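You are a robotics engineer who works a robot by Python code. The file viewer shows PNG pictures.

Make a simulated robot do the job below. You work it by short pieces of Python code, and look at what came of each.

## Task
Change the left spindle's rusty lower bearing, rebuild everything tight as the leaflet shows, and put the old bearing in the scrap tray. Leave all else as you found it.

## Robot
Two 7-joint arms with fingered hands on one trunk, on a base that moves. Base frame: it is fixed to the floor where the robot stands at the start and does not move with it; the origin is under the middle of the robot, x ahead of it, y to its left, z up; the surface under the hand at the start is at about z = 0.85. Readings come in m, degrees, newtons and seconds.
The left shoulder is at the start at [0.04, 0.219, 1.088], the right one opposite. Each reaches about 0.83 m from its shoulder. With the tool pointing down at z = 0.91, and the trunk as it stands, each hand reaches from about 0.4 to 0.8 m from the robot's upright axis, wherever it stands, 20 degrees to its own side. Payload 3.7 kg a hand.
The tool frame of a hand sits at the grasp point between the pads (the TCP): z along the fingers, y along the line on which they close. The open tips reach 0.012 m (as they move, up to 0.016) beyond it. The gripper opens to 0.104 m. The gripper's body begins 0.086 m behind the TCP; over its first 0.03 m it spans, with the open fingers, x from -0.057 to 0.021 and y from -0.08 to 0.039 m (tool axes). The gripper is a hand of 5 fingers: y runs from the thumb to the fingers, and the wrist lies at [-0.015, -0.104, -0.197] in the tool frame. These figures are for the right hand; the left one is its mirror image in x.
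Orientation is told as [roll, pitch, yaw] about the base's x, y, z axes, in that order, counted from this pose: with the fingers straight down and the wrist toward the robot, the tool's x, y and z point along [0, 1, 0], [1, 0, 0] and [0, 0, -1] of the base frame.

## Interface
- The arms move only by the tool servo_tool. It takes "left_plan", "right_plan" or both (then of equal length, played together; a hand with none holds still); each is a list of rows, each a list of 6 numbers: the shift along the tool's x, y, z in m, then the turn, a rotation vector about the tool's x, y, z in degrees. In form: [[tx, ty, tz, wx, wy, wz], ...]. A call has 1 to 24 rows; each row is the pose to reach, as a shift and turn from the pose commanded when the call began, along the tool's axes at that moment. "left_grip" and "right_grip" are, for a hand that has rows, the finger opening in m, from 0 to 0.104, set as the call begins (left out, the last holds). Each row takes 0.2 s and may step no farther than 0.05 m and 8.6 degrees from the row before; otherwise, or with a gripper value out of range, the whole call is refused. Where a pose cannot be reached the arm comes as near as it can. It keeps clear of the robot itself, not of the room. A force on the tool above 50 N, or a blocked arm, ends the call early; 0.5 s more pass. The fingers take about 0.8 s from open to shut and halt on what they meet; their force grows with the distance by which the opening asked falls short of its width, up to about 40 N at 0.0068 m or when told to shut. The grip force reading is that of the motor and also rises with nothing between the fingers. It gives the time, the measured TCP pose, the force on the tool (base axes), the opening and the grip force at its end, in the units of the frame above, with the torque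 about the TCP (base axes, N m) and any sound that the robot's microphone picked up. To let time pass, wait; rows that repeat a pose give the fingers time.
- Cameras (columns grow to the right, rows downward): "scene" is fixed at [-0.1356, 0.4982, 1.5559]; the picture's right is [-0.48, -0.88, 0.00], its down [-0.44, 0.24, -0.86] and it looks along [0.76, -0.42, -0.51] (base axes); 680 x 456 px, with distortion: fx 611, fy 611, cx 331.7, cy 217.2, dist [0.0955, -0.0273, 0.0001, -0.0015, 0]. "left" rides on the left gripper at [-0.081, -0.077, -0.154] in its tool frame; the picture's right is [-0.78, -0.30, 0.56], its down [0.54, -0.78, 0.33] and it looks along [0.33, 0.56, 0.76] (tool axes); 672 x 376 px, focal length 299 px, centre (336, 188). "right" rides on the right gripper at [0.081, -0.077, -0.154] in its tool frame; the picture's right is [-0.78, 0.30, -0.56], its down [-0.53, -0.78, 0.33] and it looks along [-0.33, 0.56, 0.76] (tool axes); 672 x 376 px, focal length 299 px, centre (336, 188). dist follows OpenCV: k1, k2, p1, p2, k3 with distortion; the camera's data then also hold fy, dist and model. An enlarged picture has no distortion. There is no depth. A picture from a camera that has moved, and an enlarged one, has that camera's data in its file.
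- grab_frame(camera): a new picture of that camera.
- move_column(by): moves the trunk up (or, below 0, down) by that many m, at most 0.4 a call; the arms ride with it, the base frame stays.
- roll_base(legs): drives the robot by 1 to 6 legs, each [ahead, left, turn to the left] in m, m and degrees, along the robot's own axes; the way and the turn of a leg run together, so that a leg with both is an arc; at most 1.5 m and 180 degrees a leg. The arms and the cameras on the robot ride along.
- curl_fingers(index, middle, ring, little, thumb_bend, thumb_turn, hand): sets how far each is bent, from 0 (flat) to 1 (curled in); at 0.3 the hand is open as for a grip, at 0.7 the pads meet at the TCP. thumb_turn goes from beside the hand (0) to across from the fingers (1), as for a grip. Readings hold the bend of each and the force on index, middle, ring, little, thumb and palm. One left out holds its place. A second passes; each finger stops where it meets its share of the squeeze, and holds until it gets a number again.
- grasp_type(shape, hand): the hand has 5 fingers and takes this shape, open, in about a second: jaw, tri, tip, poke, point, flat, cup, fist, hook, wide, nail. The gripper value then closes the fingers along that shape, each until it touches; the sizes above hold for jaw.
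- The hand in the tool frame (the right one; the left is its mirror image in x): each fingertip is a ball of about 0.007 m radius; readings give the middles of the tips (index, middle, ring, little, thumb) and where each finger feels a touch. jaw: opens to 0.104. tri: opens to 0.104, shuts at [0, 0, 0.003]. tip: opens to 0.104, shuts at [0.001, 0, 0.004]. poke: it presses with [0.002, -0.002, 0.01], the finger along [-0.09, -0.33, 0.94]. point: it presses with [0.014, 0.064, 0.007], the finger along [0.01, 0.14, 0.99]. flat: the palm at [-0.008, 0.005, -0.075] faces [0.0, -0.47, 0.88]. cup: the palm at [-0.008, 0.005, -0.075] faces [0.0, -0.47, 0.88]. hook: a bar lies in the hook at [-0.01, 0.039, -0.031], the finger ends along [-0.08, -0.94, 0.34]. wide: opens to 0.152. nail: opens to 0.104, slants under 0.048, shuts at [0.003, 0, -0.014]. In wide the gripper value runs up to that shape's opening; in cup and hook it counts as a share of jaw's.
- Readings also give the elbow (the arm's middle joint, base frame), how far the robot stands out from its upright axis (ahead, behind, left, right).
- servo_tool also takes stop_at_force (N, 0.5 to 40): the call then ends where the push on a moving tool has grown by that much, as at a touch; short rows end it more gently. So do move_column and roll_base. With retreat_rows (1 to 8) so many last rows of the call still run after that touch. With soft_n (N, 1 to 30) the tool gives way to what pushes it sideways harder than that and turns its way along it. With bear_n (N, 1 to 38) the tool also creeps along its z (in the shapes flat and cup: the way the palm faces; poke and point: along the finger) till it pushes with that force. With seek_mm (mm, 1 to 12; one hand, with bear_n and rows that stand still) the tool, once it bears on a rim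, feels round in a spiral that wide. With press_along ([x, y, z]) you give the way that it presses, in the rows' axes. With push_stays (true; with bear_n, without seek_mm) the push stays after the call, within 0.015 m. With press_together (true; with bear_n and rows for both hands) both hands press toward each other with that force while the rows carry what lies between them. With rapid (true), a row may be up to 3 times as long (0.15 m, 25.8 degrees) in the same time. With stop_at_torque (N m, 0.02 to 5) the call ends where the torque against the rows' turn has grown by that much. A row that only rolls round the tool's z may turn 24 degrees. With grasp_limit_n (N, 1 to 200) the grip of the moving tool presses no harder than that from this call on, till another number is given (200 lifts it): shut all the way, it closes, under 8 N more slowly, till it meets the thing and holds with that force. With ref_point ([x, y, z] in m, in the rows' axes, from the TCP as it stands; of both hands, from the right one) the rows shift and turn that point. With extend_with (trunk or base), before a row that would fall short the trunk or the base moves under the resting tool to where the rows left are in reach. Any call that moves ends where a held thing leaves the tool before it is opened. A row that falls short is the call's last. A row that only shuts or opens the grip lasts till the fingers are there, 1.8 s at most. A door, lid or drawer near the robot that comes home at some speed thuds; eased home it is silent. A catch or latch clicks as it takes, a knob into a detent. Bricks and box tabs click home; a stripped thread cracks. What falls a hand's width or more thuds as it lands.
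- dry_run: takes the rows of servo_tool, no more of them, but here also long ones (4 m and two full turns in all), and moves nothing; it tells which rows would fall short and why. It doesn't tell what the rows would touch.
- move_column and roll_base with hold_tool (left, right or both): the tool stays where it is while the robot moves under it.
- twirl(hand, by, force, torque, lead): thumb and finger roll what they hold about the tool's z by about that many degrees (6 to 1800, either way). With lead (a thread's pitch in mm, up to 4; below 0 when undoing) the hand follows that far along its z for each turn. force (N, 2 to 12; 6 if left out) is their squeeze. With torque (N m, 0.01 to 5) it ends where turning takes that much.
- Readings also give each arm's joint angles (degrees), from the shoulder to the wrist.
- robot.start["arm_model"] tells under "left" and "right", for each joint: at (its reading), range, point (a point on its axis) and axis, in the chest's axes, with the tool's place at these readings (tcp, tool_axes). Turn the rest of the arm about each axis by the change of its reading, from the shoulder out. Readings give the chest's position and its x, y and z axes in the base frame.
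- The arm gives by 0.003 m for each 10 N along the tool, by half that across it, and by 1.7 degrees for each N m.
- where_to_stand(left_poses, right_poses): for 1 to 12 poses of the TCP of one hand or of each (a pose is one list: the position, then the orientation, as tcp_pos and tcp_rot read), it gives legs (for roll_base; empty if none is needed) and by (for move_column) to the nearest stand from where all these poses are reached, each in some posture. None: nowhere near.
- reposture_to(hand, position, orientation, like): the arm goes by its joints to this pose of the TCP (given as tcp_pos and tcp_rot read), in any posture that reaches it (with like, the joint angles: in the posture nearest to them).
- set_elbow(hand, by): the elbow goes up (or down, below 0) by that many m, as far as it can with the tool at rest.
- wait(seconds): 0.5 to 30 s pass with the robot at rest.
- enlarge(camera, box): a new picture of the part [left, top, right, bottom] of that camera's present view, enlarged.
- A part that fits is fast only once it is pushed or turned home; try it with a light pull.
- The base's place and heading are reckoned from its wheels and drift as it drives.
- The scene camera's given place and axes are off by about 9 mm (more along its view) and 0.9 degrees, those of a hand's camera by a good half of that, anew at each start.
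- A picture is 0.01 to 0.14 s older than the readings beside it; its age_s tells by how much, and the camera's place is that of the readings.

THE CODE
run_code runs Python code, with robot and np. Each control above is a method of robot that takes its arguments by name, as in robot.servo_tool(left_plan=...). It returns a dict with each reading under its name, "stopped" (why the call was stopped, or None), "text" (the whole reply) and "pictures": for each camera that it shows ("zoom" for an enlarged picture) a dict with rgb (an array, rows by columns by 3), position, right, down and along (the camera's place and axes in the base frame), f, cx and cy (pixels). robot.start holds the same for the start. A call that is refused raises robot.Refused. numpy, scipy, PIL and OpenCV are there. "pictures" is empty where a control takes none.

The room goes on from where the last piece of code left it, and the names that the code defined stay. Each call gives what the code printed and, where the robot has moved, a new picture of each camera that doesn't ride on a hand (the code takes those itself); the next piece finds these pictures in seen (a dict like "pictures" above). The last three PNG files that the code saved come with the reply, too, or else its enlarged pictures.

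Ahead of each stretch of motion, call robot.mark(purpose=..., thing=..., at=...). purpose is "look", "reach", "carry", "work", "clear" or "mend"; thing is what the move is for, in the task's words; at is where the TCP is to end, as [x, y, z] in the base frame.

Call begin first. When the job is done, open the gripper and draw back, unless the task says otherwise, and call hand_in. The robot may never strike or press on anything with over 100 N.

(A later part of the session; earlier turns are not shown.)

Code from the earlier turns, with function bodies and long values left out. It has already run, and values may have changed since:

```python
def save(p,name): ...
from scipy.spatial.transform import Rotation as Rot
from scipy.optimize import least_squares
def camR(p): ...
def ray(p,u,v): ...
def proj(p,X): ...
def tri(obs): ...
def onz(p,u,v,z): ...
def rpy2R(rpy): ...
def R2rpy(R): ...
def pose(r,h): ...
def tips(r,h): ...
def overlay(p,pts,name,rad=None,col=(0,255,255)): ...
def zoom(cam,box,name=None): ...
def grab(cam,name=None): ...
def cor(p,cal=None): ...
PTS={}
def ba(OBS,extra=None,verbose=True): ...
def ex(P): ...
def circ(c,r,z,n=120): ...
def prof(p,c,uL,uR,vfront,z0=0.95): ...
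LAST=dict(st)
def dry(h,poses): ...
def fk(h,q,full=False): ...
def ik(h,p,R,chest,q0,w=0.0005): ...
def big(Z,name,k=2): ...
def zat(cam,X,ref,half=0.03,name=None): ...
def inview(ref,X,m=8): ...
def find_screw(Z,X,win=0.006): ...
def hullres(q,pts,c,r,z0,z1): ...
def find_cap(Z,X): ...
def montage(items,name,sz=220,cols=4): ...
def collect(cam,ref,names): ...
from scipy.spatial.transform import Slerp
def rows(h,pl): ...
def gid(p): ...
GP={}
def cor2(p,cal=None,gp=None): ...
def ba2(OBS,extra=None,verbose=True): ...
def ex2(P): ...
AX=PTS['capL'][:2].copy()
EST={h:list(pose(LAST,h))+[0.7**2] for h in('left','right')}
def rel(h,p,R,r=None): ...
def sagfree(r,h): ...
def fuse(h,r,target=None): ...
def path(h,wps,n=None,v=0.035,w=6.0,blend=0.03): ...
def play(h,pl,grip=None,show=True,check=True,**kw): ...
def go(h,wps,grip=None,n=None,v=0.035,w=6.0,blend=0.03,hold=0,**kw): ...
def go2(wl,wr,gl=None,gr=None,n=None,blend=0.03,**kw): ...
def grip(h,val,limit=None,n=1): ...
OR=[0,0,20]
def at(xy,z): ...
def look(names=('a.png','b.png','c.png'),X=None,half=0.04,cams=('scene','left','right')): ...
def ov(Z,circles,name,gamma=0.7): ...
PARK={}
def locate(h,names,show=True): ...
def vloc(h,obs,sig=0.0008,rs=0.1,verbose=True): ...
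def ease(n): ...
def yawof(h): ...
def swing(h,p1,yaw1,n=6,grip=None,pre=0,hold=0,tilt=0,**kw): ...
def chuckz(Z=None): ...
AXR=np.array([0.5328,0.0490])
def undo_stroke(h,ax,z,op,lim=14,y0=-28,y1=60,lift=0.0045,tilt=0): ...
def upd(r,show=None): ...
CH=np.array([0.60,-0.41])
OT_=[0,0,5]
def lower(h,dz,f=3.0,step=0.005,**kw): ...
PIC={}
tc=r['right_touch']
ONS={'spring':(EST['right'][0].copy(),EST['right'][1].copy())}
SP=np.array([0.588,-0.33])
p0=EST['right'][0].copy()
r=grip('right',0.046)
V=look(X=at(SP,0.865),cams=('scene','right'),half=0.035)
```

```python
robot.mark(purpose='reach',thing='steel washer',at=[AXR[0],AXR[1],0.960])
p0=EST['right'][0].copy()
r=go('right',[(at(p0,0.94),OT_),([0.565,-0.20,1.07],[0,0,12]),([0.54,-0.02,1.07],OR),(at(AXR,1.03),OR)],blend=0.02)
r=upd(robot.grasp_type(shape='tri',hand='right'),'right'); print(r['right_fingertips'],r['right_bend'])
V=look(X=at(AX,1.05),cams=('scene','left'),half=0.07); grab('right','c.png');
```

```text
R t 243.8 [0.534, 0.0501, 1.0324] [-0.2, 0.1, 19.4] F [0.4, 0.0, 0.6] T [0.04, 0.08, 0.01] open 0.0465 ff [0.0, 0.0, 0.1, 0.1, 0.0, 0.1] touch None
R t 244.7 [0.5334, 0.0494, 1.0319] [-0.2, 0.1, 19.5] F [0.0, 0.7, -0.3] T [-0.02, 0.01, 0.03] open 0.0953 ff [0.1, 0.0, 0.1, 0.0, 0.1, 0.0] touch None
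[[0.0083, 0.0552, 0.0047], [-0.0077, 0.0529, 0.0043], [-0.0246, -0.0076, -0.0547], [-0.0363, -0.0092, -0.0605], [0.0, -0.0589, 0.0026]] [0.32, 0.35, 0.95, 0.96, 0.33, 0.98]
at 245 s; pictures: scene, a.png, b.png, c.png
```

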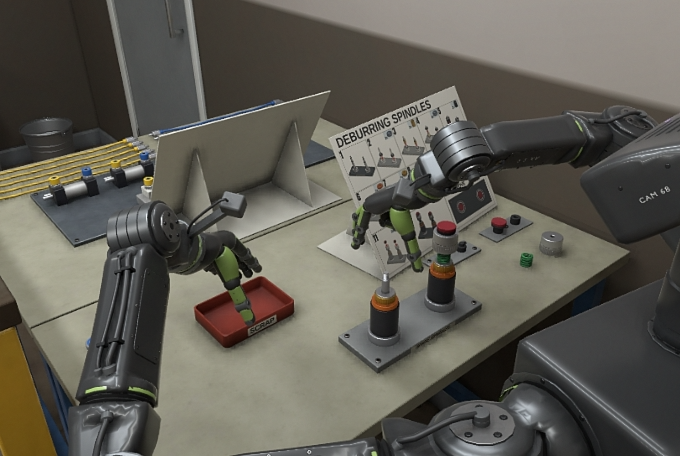

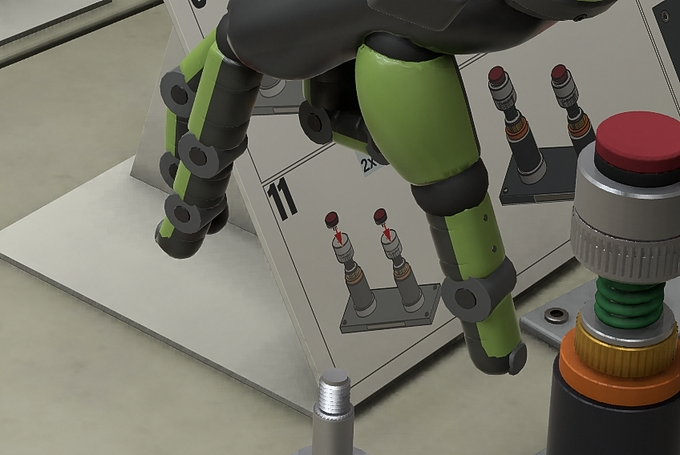

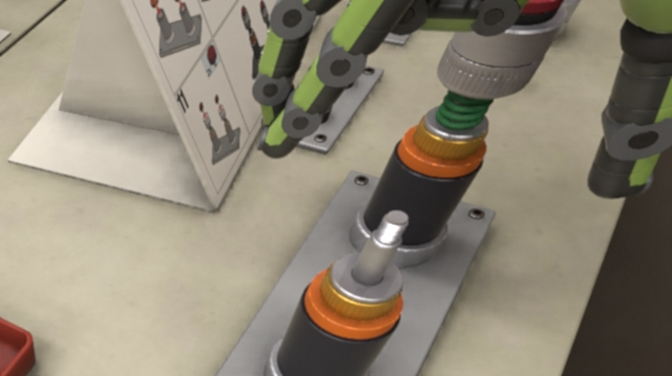

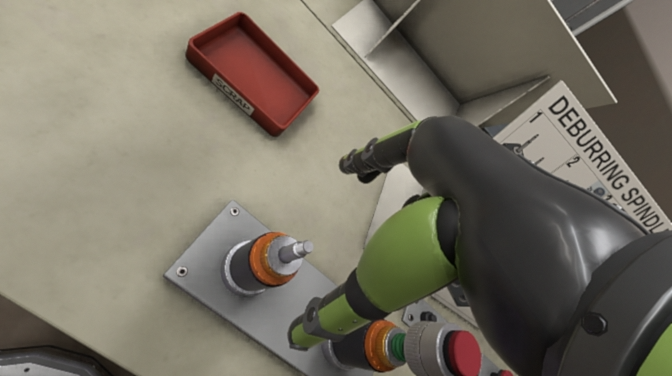

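```python
r=go('right',[(at(AXR,0.9625),OR)],grip=0.048,v=0.018)
print(r['right_fingertips'])
ref,ob,it=locate('right',['sFL','sNL'])
V=look(X=at(AX,0.96),half=0.035)
```

```text
R t 247.5 [0.5342, 0.0486, 0.965] [-0.1, 0.2, 20.3] F [0.0, -0.8, 0.0] T [-0.01, 0.0, 0.03] open 0.0481 ff [0.0, 0.1, 0.0, 0.0, 0.0, 0.1] touch None
[[0.0082, 0.0312, 0.0045], [-0.0091, 0.0314, 0.0047], [-0.0246, -0.0076, -0.0547], [-0.0365, -0.0073, -0.061], [-0.0007, -0.0324, 0.003]]
at 248 s; pictures: scene, a.png, b.png, c.png
```

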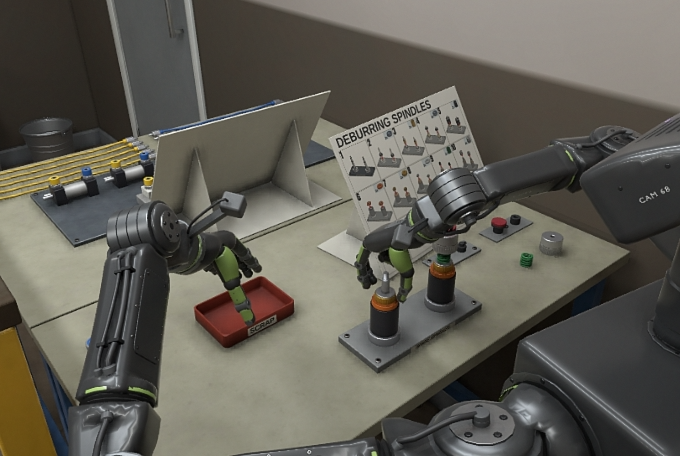

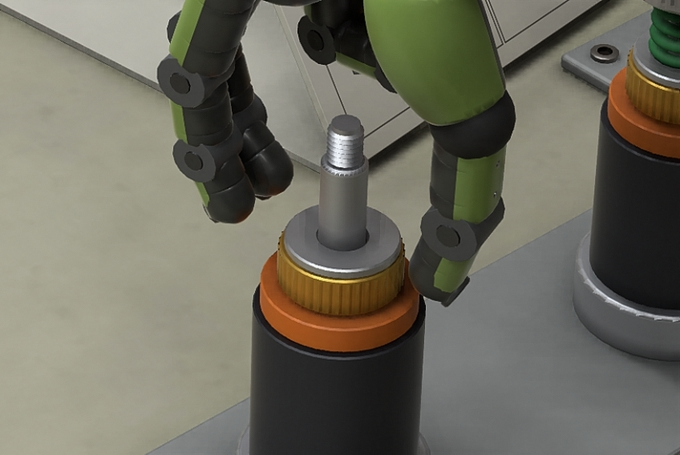

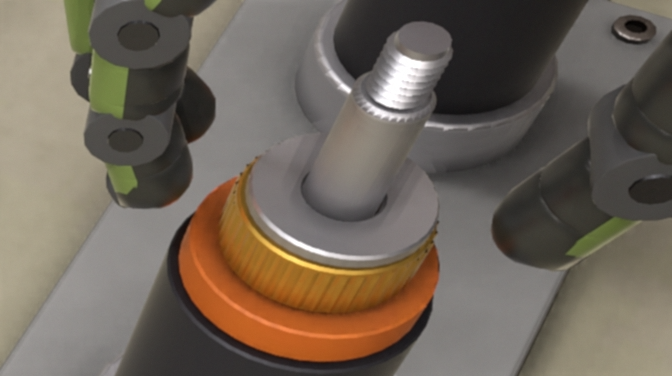

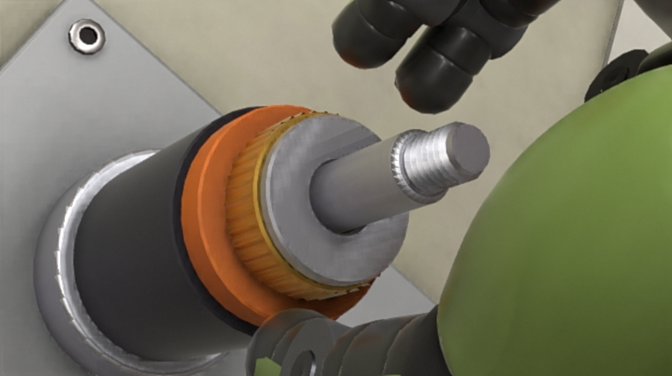

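```python
p_,R_=vloc('right',ob+[(V['right'],468,151,at(AX,0.9965),3.0)],sig=0.0012)
refl,obl,it=locate('left',['sFL','sNL','sNR','ps3']); pl_,Rl_=vloc('left',obl,sig=0.0012)
q1,q2,q3=[cor2(V[k]) for k in('scene','left','right')]
for n,a in dict(index=((230,199),(150,170),(365,36)),thumb=((437,274),(541,223),(290,350)),washer=((342,236),(344,196),(338,196)),top=((346,123),(423,39),(468,151))).items():
    print(n,tri([(q1,*a[0]),(q2,*a[1]),(q3,*a[2])]),tri([(q1,*a[0]),(q2,*a[1])])[0])
print('middle',tri([(q1,269,171),(q3,428,80)]))
print(tips(LAST,'right')[[0,1,4]],EST['right'][0])
C=[(AX,0.016,0.957),(AX,0.0175,0.9535),(AX,0.0175,0.942),(AX,0.022,0.9415),(AX,0.024,0.933),(AX,0.005,0.9955)]
ov(V['scene'],C,'a.png'); ov(V['left'],C,'b.png'); ov(V['right'],C,'c.png')
```

```text
vloc right pos [0.5332 0.0504 0.9648] d [-1.   1.8 -0.2] [-0.03  0.1   0.04] res [-1.3  1.1  0.2 -0.3  1.1 -1.6]
vloc left pos [0.5507 0.2725 1.0267] d [ 0.9  0.8 -2.5] [-0.34 -0.64 -0.47] res [ -1.1   3.5   0.4   0.6 -10.3   2.9  10.8  -6.7]
index (array([0.5606, 0.066 , 0.9595]), [0.0007, 0.0004, 0.0004]) [0.5601 0.0664 0.9598]
thumb (array([0.503 , 0.0368, 0.9603]), [0.0007, 0.0005, 0.0009]) [0.5026 0.0367 0.9601]
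washer (array([0.5318, 0.048 , 0.9581]), [0.0002, 0.0007, 0.0008]) [0.5312 0.0486 0.9583]
top (array([0.5322, 0.0477, 0.9955]), [0.0003, 0.0006, 0.0008]) [0.5316 0.0485 0.9957]
middle (array([0.5678, 0.0492, 0.958 ]), [0.0003, 0.0003])
[[0.5606 0.0671 0.9604]
 [0.5668 0.0509 0.9602]
 [0.504  0.0367 0.9621]] [0.5332 0.0489 0.9632]
at 248 s; pictures: a.png, b.png, c.png
```

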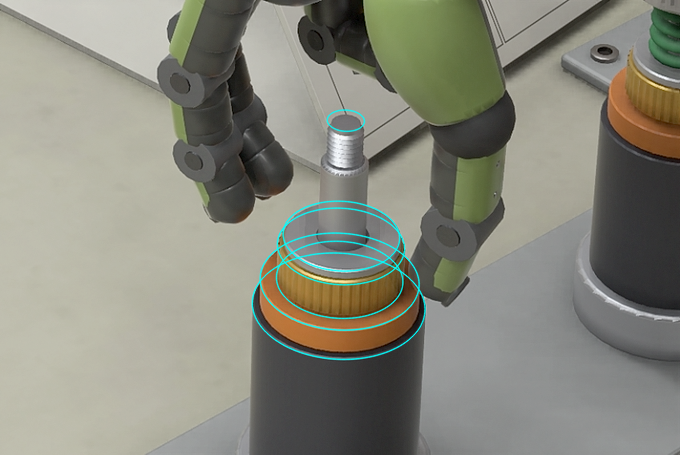

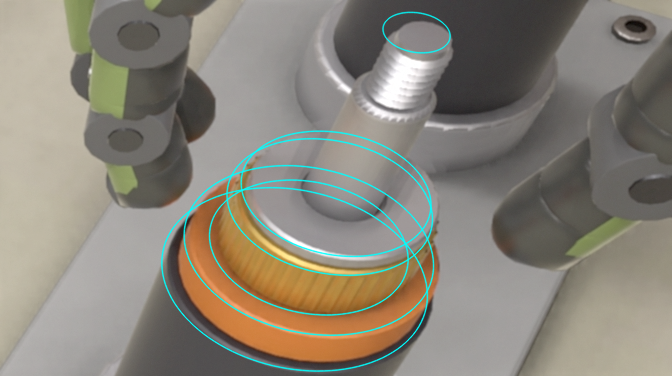

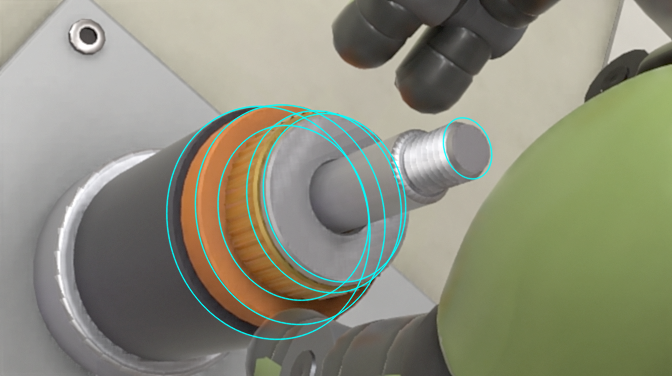

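```python
GP.pop(gid(refl),None)
p0,Rc=EST['right'][:2]; t=p0+[-0.0003,-0.0008,-0.0025]
r=play('right',[(t,Rc)],show=False)
r=grip('right',0.0,limit=7); print(r['right_fingertips'])
ONS['washer']=(EST['right'][0].copy(),Rc.copy())
robot.mark(purpose='carry',thing='steel washer to the peg stand',at=[0.687,-0.25,0.871])
p0=EST['right'][0].copy()
r=play('right',[(p0+[0,0,d],Rc) for d in(0.002,0.005,0.010,0.014)])
V=look(X=at(AX,0.965),half=0.035)
```

```text
R t 249.9 [0.5332, 0.0482, 0.9628] [-0.1, 0.2, 20.3] F [0.43, 0.35, 0.44] T [0.01, -0.02, 0.0] open 0.0249 ff [3.6, 2.1, 0.0, 0.1, 4.3, 0.1] touch [[0.006, 0.0145, 0.0058], [-0.0058, 0.014, 0.0068], None, None, [-0.0006, -0.0157, 0.0055]]
  tips [0.0087, 0.0197, 0.0038] [-0.0006, -0.0205, 0.0033]
[[0.0087, 0.0197, 0.0038], [-0.0097, 0.0185, 0.0031], [-0.0251, -0.0074, -0.0602], [-0.0353, -0.0078, -0.0654], [-0.0006, -0.0205, 0.0033]]
R t 251.2 [0.5318, 0.0465, 0.9709] [0.2, 0.0, 20.2] F [-0.2, -0.1, 1.1] T [-0.02, 0.02, -0.01] open 0.0171 ff [1.0, 0.1, 0.0, 0.0, 1.7, 0.0] touch [[0.0052, 0.0073, 0.0031], None, None, None, [0.0015, -0.0051, 0.0006]]
STOPPED: stopped in row 4 (right hand): the held thing left the tool; the commanded pose is now the measured one
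at 251 s; pictures: scene, a.png, b.png, c.png
```

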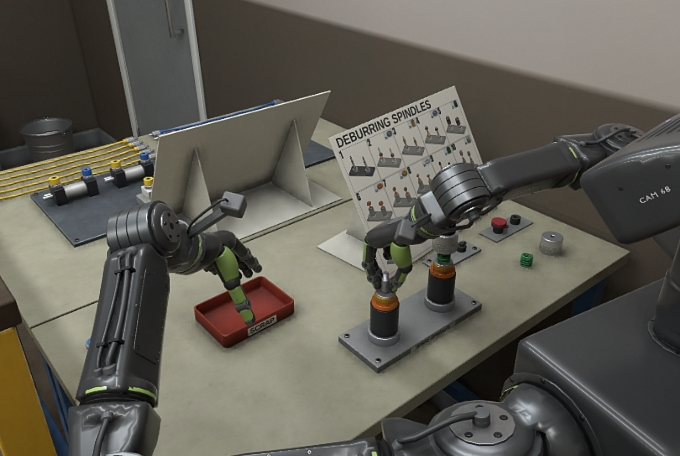

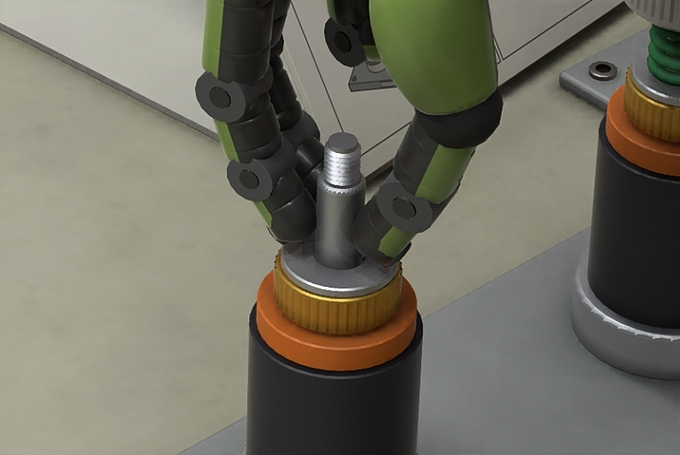

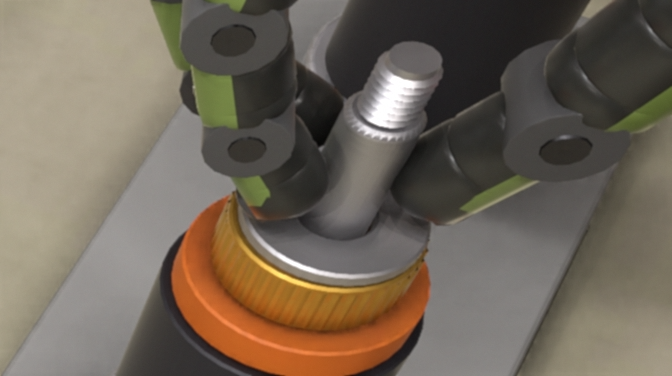

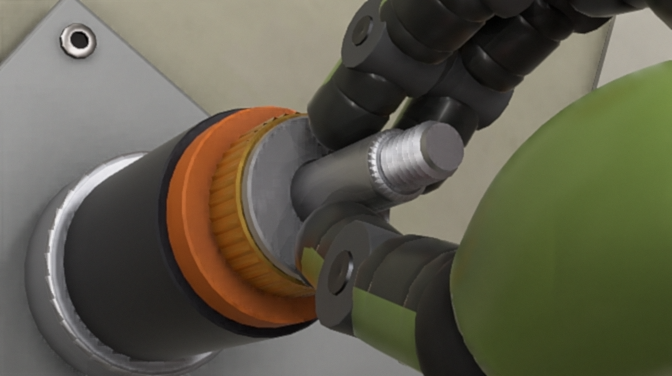

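```python
robot.mark(purpose='mend',thing='steel washer: grip it lower',at=[AXR[0],AXR[1],0.959])
p0=EST['right'][0].copy(); Rc=rpy2R(OR); t=np.array([0.5330,0.0482,0.9588])
r=play('right',[(p0,EST['right'][1])]*2+[(p0+(t-p0)*s,Rc) for s in(0.3,0.7,1,1)],grip=0.046)
print(r['right_fingertips'])
V=look(X=at(AX,0.96),half=0.035)
```

```text
R t 253.6 [0.5335, 0.0492, 0.9593] [0.2, 0.0, 20.2] F [0.1, -0.5, -0.6] T [-0.01, -0.02, 0.0] open 0.0455 ff [0.0, 0.0, 0.1, 0.0, 0.0, 0.0] touch None
[[0.0077, 0.0302, 0.0037], [-0.0084, 0.0301, 0.0045], [-0.0251, -0.0065, -0.0554], [-0.0358, -0.0086, -0.0622], [0.0007, -0.0313, 0.0026]]
at 254 s; pictures: scene, a.png, b.png, c.png
```

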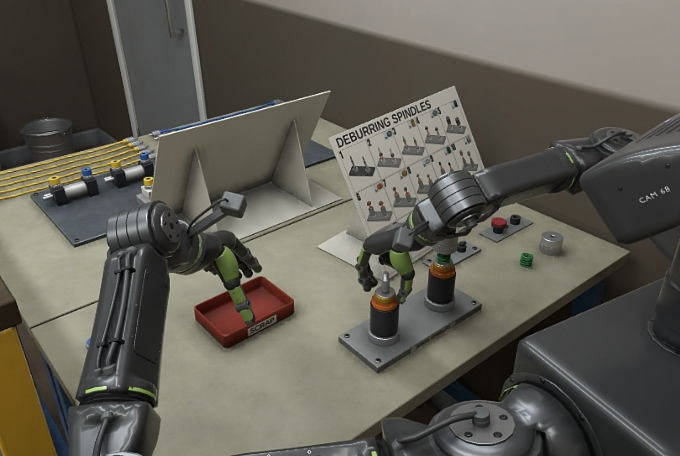

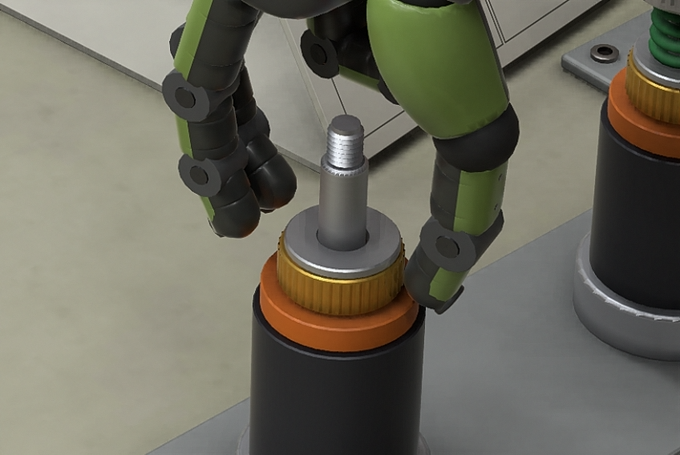

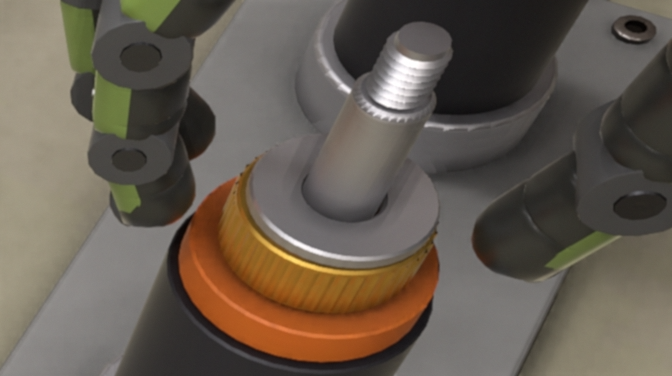

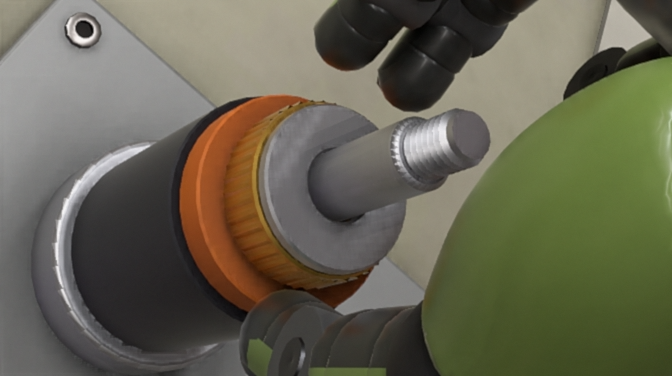

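```python
ref,ob,it=locate('right',['sFL','sNL'])
p_,R_=vloc('right',ob+[(V['right'],468,137,at(AX,0.9958),2.0)],sig=0.0015)
refl,obl,it=locate('left',['sFL','sNL']); pl_,Rl_=vloc('left',obl+[(V['left'],423,39,at(AX,0.9958),2.0)],sig=0.0012)
q1,q2,q3=[cor2(V[k]) for k in('scene','left','right')]
for n,a in dict(index=((236,214),(153,188),(347,39)),thumb=((432,283),(521,234),(284,333)),washer=((342,236),(344,196),(335,186)),top=((346,123),(423,39),(468,137))).items():
    print(n,tri([(q1,*a[0]),(q2,*a[1]),(q3,*a[2])]),tri([(q1,*a[0]),(q2,*a[1])])[0])
print('middle',tri([(q1,273,185),(q3,409,80)]))
print(tips(LAST,'right')[[0,1,4]],EST['right'][0])
```

```text
vloc right pos [0.532  0.0491 0.958 ] d [-1.5 -0.1 -1.3] [-0.09  0.11  0.04] res [-0.9  1.6  0.3 -0.   0.5 -1.5]
vloc left pos [0.5505 0.2729 1.0292] d [ 0.7  1.3 -0. ] [ 0.05 -0.02  0.01] res [ 0.4  0.7 -1.   0.   0.4 -0.8]
index (array([0.56  , 0.0648, 0.9542]), [0.0005, 0.0005, 0.0003]) [0.5603 0.0643 0.9537]
thumb (array([0.5054, 0.0364, 0.9559]), [0.0009, 0.0008, 0.0006]) [0.5053 0.0359 0.9555]
washer (array([0.5326, 0.0475, 0.9573]), [0.0002, 0.0001, 0.0001]) [0.5325 0.0476 0.9574]
top (array([0.5334, 0.047 , 0.9948]), [0.0004, 0.0002, 0.0002]) [0.5333 0.0471 0.9948]
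middle (array([0.5653, 0.0495, 0.9549]), [0.0004, 0.0004])
[[0.5592 0.0669 0.9556]
 [0.5646 0.0517 0.9548]
 [0.5039 0.0391 0.9567]] [0.5333 0.0487 0.9591]
at 254 s; pictures: 357_zoom.png, 359_zoom.png, 360_zoom.png
```

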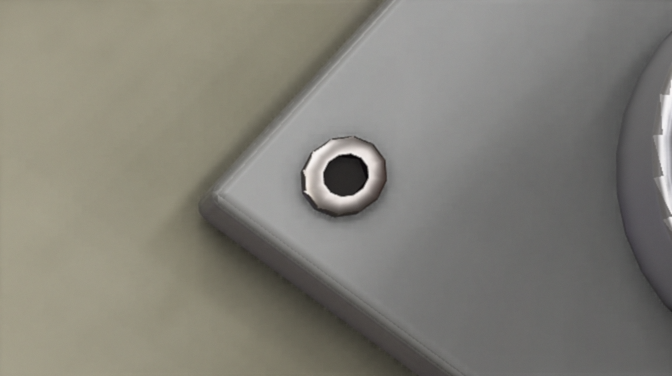

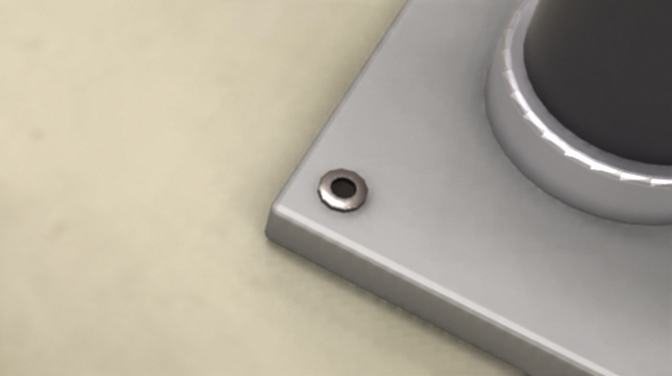

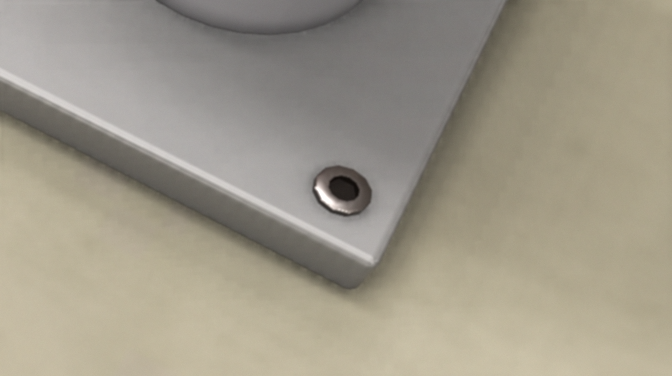

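```python
r=grip('right',0.0,limit=9); print(r['right_fingertips'])
V=look(X=at(AX,0.96),half=0.03,cams=('scene','left'))
```

```text
R t 254.9 [0.5339, 0.0493, 0.9598] [0.2, -0.1, 20.2] F [0.52, -0.04, 0.3] T [0.0, 0.04, 0.04] open 0.0266 ff [2.6, 2.4, 0.0, 0.0, 4.1, 0.1] touch [[0.0062, 0.0157, 0.0063], [-0.0065, 0.0135, 0.0053], None, None, [0.0006, -0.0173, 0.0055]]
  tips [0.009, 0.0193, 0.0037] [-0.0001, -0.0224, 0.0025]
[[0.009, 0.0193, 0.0037], [-0.0092, 0.0176, 0.004], [-0.0251, -0.0073, -0.057], [-0.0363, -0.0082, -0.064], [-0.0001, -0.0224, 0.0025]]
at 255 s; pictures: scene, a.png, b.png
```

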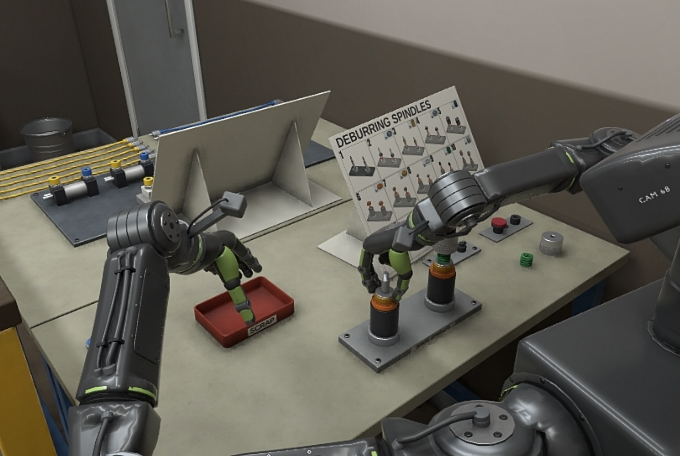

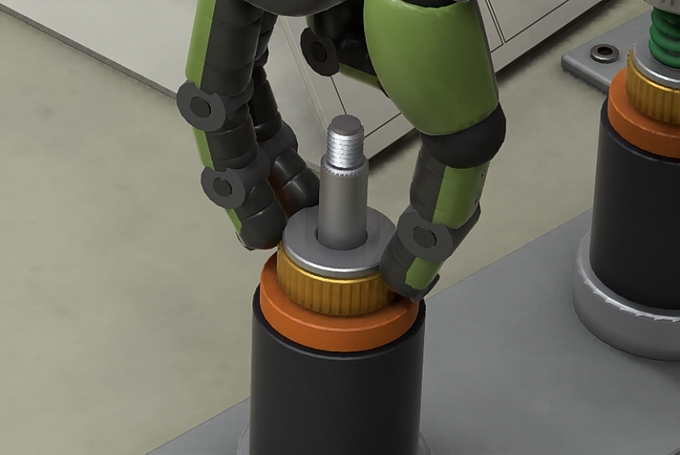

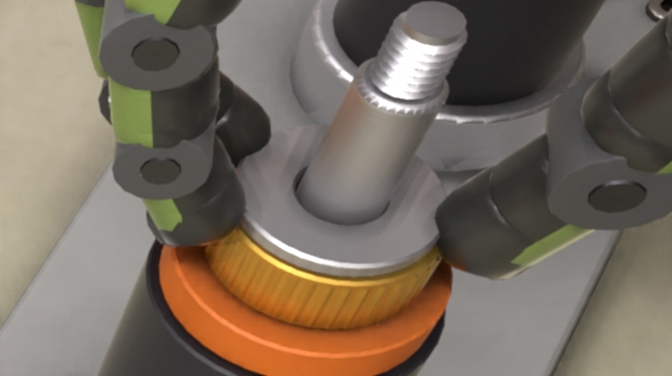

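```python
ONS['washer']=(EST['right'][0].copy(),EST['right'][1].copy())
robot.mark(purpose='carry',thing='steel washer to the peg stand',at=[0.687,-0.25,0.871])
p0,Rc=EST['right'][0].copy(),EST['right'][1]
r=play('right',[(p0+[0,0,d],Rc) for d in(0.001,0.002,0.0035,0.005,0.007,0.009)]); print(r['right_fingertips'])
V=look(X=at(AX,0.96),half=0.03,cams=('scene','left'))
```

```text
R t 256.6 [0.5349, 0.05, 0.9668] [0.1, 0.0, 20.2] F [3.7, 1.6, -0.8] T [-0.01, -0.02, 0.03] open 0.0189 ff [4.7, 4.3, 0.0, 0.0, 5.1, 0.0] touch [[0.0056, 0.0118, 0.0044], [-0.0075, 0.0116, 0.0052], None, None, [-0.0043, -0.0172, 0.0099]]
[[0.0075, 0.0153, 0.0049], [-0.0107, 0.0148, 0.0046], [-0.0252, -0.005, -0.0648], [-0.0373, -0.006, -0.0697], [0.0004, -0.0156, 0.0026]]
at 257 s; pictures: scene, a.png, b.png
```

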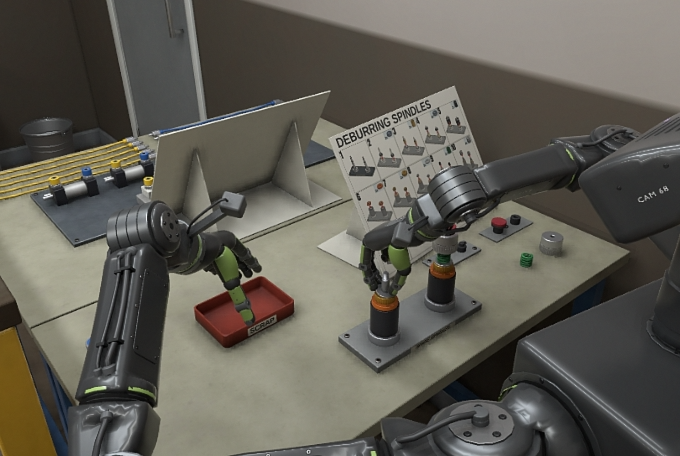

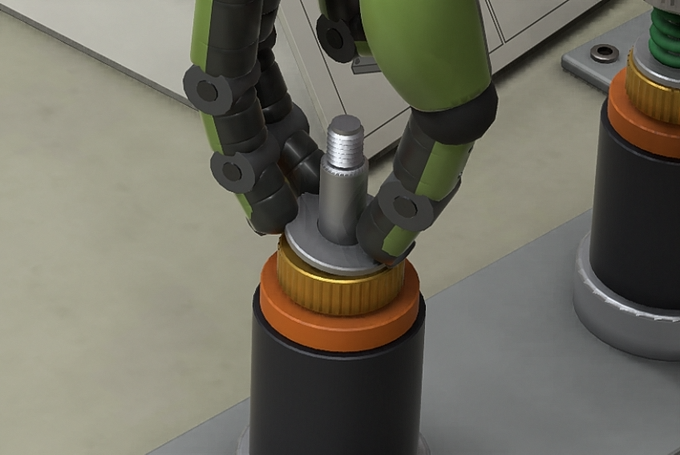

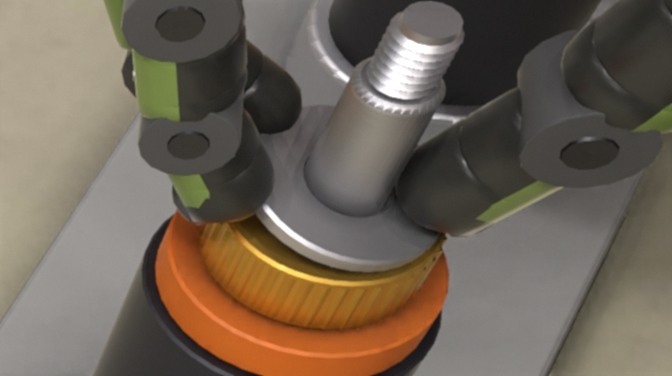

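```python
robot.mark(purpose='mend',thing='steel washer: grip it level',at=[AXR[0],AXR[1],0.958])
OW=[0,-3,20]
p0,Ra=EST['right'][0].copy(),EST['right'][1]; t=ONS['washer'][0]+[-0.0004,-0.0003,-0.0016]
sl=Slerp([0,1],Rot.from_matrix([Ra,rpy2R(OW)]))
r=play('right',[(p0,Ra)]*2+[(p0+(t-p0)*s,sl(s).as_matrix()) for s in(0.3,0.7,1,1)],grip=0.044)
V=look(X=at(AX,0.96),half=0.035)
print(tips(LAST,'right')[[0,1,4]],EST['right'][0])
```

```text
R t 259.2 [0.5321, 0.0483, 0.9563] [0.0, -2.9, 19.9] F [-0.7, -0.9, -0.9] T [-0.02, -0.01, 0.03] open 0.0438 ff [0.1, 0.0, 0.1, 0.0, 0.0, 0.0] touch None
[[0.5573 0.0669 0.9537]
 [0.5628 0.0496 0.954 ]
 [0.5043 0.0378 0.9523]] [0.5326 0.0484 0.9571]
at 259 s; pictures: scene, a.png, b.png, c.png
```

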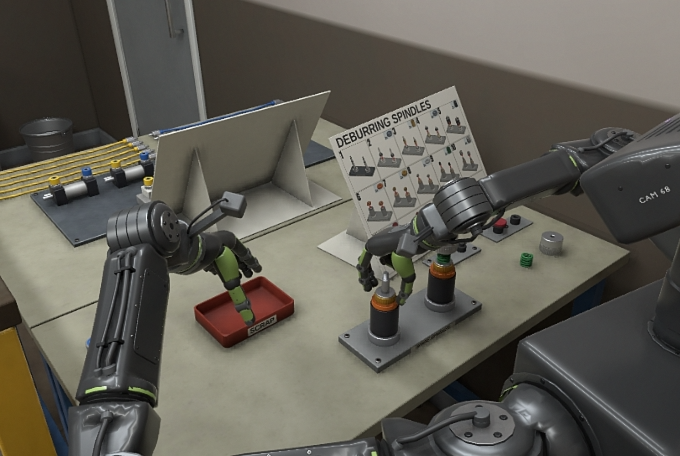

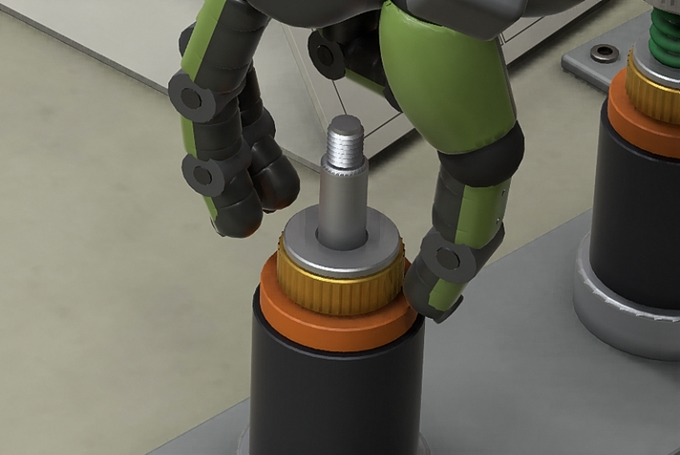

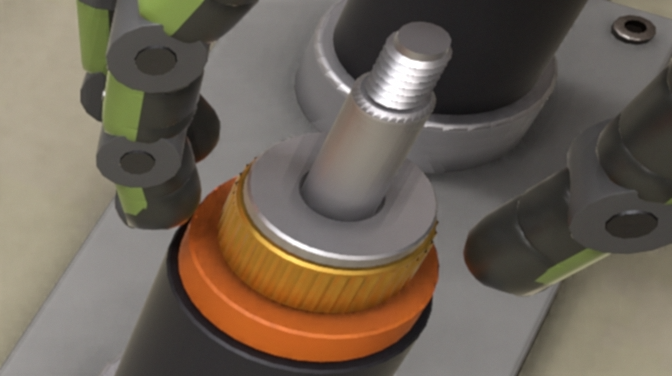

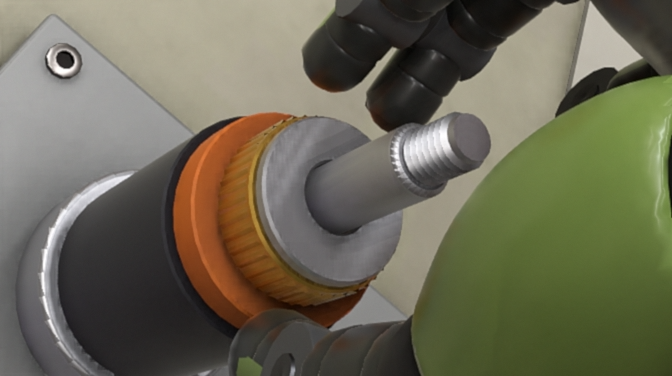

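```python
r=grip('right',0.0,limit=10); print(r['right_fingertips'])
ONS['washer']=(EST['right'][0].copy(),EST['right'][1].copy())
robot.mark(purpose='carry',thing='steel washer to the peg stand',at=[0.687,-0.25,0.871])
p0,Rc=EST['right'][0].copy(),EST['right'][1]
r=play('right',[(p0+[0,0,d],Rc) for d in(0.001,0.002,0.0035,0.005,0.007,0.010,0.012)]); print(r['right_fingertips'])
V=look(X=at(AX,0.96),half=0.03)
```

```text
R t 260.7 [0.532, 0.0484, 0.9563] [0.0, -2.9, 19.9] F [0.78, 0.18, 0.07] T [0.05, 0.01, 0.01] open 0.026 ff [4.7, 4.1, 0.0, 0.0, 8.1, 0.0] touch [[0.0078, 0.0169, 0.0033], [-0.007, 0.0136, 0.0036], None, None, [0.0001, -0.0166, 0.0033]]
  tips [0.0098, 0.019, 0.0038] [-0.0003, -0.0222, 0.0035]
[[0.0098, 0.019, 0.0038], [-0.0092, 0.0191, 0.0039], [-0.0247, -0.0075, -0.0606], [-0.0361, -0.0081, -0.0661], [-0.0003, -0.0222, 0.0035]]
R t 262.5 [0.5334, 0.0475, 0.9689] [0.0, -2.9, 19.8] F [1.5, 0.8, -1.3] T [0.03, -0.01, 0.0] open 0.0203 ff [5.7, 4.8, 0.0, 0.0, 8.0, 0.0] touch [[0.0068, 0.0133, 0.0039], [-0.0073, 0.0131, 0.0033], None, None, [-0.0001, -0.0159, 0.0032]]
[[0.0084, 0.0171, 0.0042], [-0.0093, 0.0165, 0.0037], [-0.0243, -0.0054, -0.065], [-0.0376, -0.0049, -0.0699], [0.0, -0.0198, 0.0034]]
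at 263 s; pictures: scene, a.png, b.png, c.png
```

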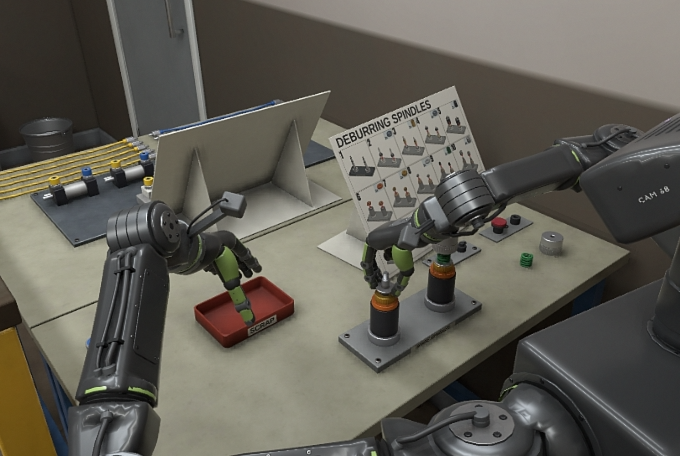

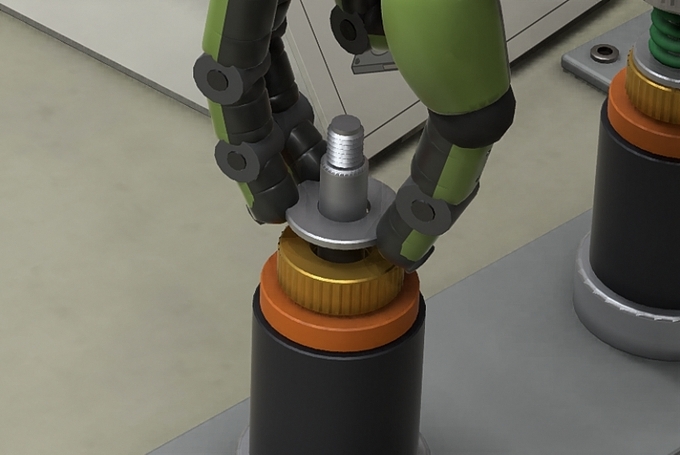

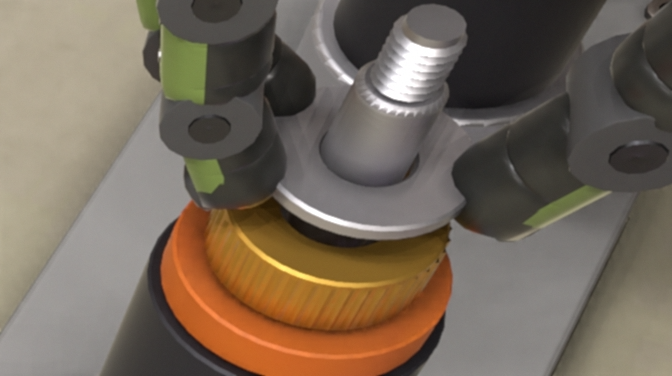

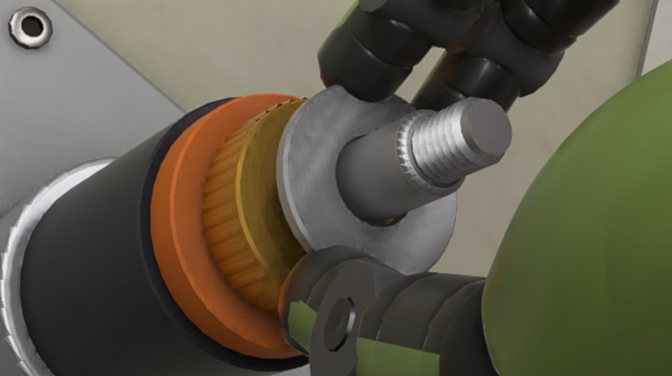

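```python
PEG=PTS['peg2'].copy(); OP=[0,-3,10]
p0,Rc=EST['right'][0].copy(),EST['right'][1]; p1=p0+0.0007*Rc[:,1]
ONS['washer_free']=(p1.copy(),Rc.copy())
r=play('right',[(at(p1,z),Rc) for z in(0.973,0.980,0.988,0.997,1.008)]+path('right',[(at(p1,1.02),Rc),(at(p1,1.07),OW),([0.60,-0.13,1.07],[0,-3,14]),(at(PEG,0.99),OP),(at(PEG,0.897),OP)],n=21,blend=0.02)[3:])
V=look(X=at(PEG,0.88),cams=('scene','right'),half=0.03)
```

```text
R t 267.6 [0.6868, -0.2501, 0.8992] [-0.1, -2.9, 10.0] F [0.2, 0.4, -0.3] T [0.01, 0.0, 0.02] open 0.0229 ff [6.2, 4.7, 0.1, 0.0, 9.5, 0.1] touch [[0.0066, 0.0144, 0.0042], [-0.006, 0.0128, 0.0046], None, None, [-0.0001, -0.0153, 0.0025]]
at 268 s; pictures: scene, a.png, b.png
```

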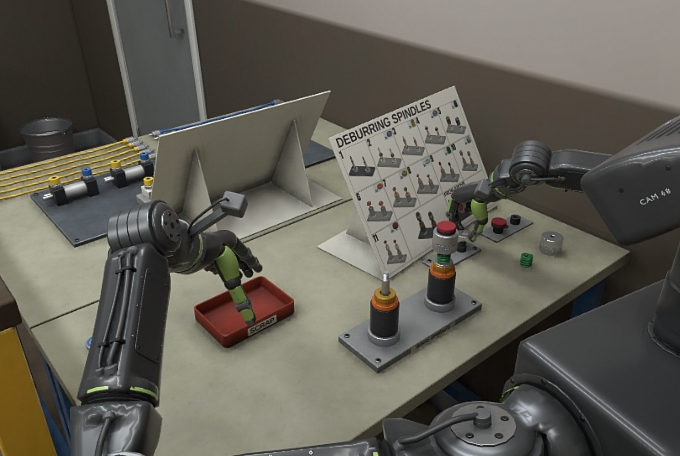

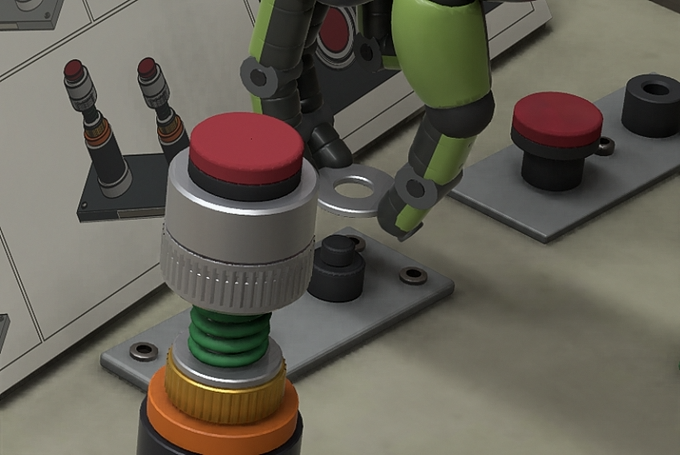

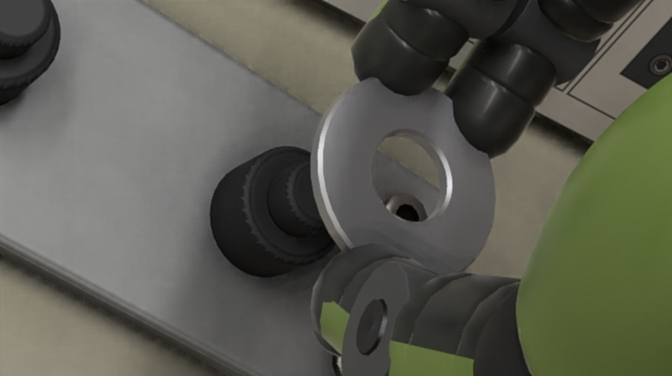

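```python
qs,qr=cor2(V['scene']),cor2(V['right'])
w,e=tri([(qs,353.5,186),(qr,413,175)]); print('washer',w,e,'TCP',LAST['right_tcp_pos'],EST['right'][0])
def fitc(obs,c0,free=(1,1,1),rfit=None):
    """obs: list of (q, r, dz, [(u,v)...]) points on level circles about a common vertical axis"""
    c0=np.array(c0,float); fr=np.array(free,bool)
    def f(x):
        c=c0.copy(); c[fr]=x; res=[]
        for q,r_,dz,pts in obs:
            for u,v in pts:
                X=onz(q,u,v,c[2]+dz); res.append((np.hypot(*(X[:2]-c[:2]))-r_)*1000)
        return res
    s=least_squares(f,c0[fr],x_scale=.001); c=c0.copy(); c[fr]=s.x; return c,np.round(s.fun,1)
pg=onz(qs,339,243,0.874); print('peg by scene',pg)
C=[(pg,0.0058,0.874),(pg,0.0058,0.865),(pg,0.0093,0.865),(pg,0.0093,0.8555),(w,0.016,w[2]),(w,0.0075,w[2])]
ov(V['scene'],C,'a.png'); ov(V['right'],C,'b.png',0.5)
```

```text
washer [ 0.6873 -0.2546  0.8958] [0.0003, 0.0003] TCP [0.6868, -0.2501, 0.8992] [ 0.6867 -0.2502  0.8976]
peg by scene [ 0.6864 -0.2503  0.874 ]
at 268 s; pictures: a.png, b.png
```

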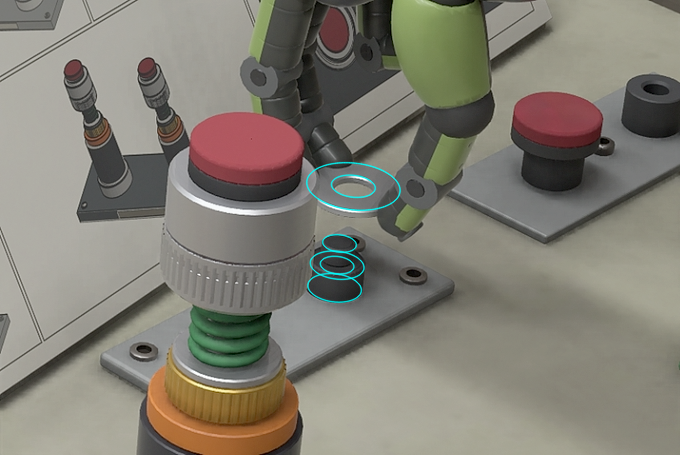

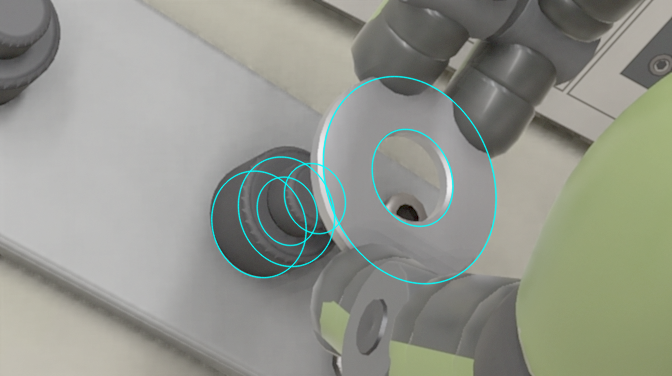

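```python
p0,Rc=EST['right'][0].copy(),EST['right'][1]; t=p0+[-0.0002,0.003,0]
r=play('right',[(p0+(t-p0)*min(1,(i+1)/2)-[0,0,0.0042*(i+1)],Rc) for i in range(8)],stop_at_force=2.0)
EST['right'][0][:2]=0.8*t[:2]+0.2*EST['right'][0][:2]; EST['right'][1]=Rc
V=look(X=at(PEG,0.87),cams=('scene','right'),half=0.03)
```

```text
R t 269.7 [0.6861, -0.2483, 0.8698] [-0.1, -2.8, 10.0] F [-0.2, -0.4, -2.7] T [-0.02, 0.01, -0.01] open 0.0188 ff [2.5, 2.0, 0.1, 0.1, 5.0, 0.0] touch [[0.0059, 0.0088, 0.0041], [-0.0055, 0.0069, 0.0026], None, None, [0.0007, -0.0099, 0.0025]]
STOPPED: stopped in row 8 (right hand): the force on the tool changed by as much as was asked; the commanded pose now lies on the row's line, as far along as t
at 270 s; pictures: scene, a.png, b.png
```

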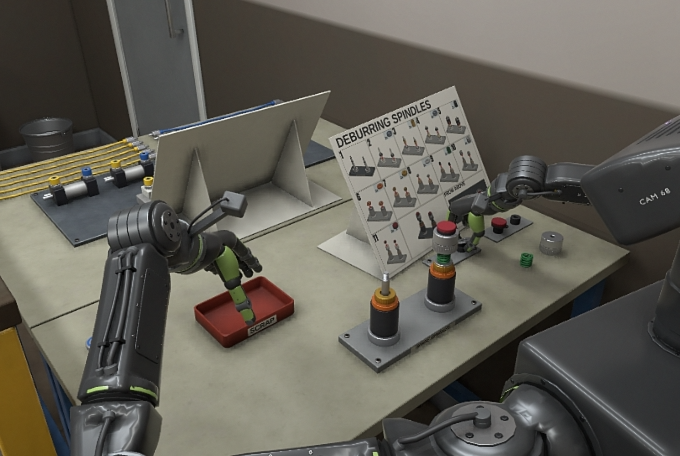

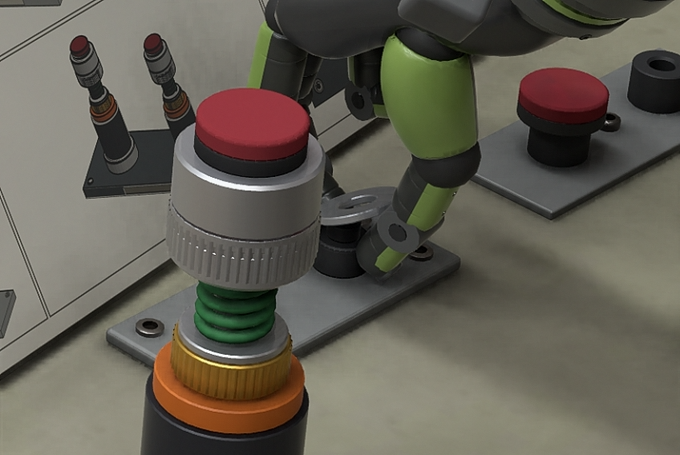

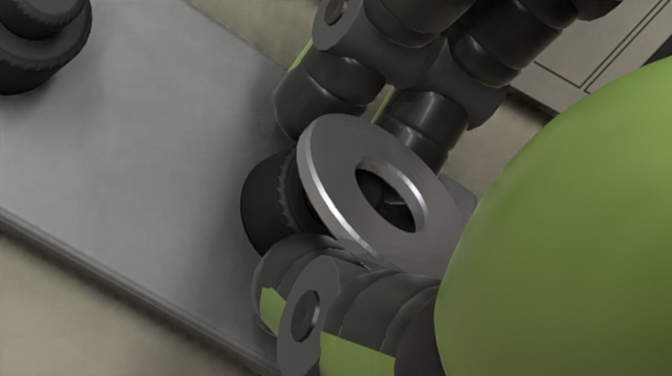

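```python
V=look(X=at(PEG,0.875),half=0.022)
for k in V: big(V[k],{'scene':'a.png','left':'b.png','right':'c.png'}[k],1)
ov(V['right'],[],'c.png',0.5); ov(V['scene'],[],'a.png',0.6)
print(LAST['right_fingertips'])
```

```text
[[0.0081, 0.0125, 0.0028], [-0.0081, 0.0121, 0.004], [-0.0243, -0.0054, -0.065], [-0.0376, -0.0049, -0.0699], [0.0008, -0.0147, 0.0014]]
at 270 s; pictures: b.png, c.png, a.png
```

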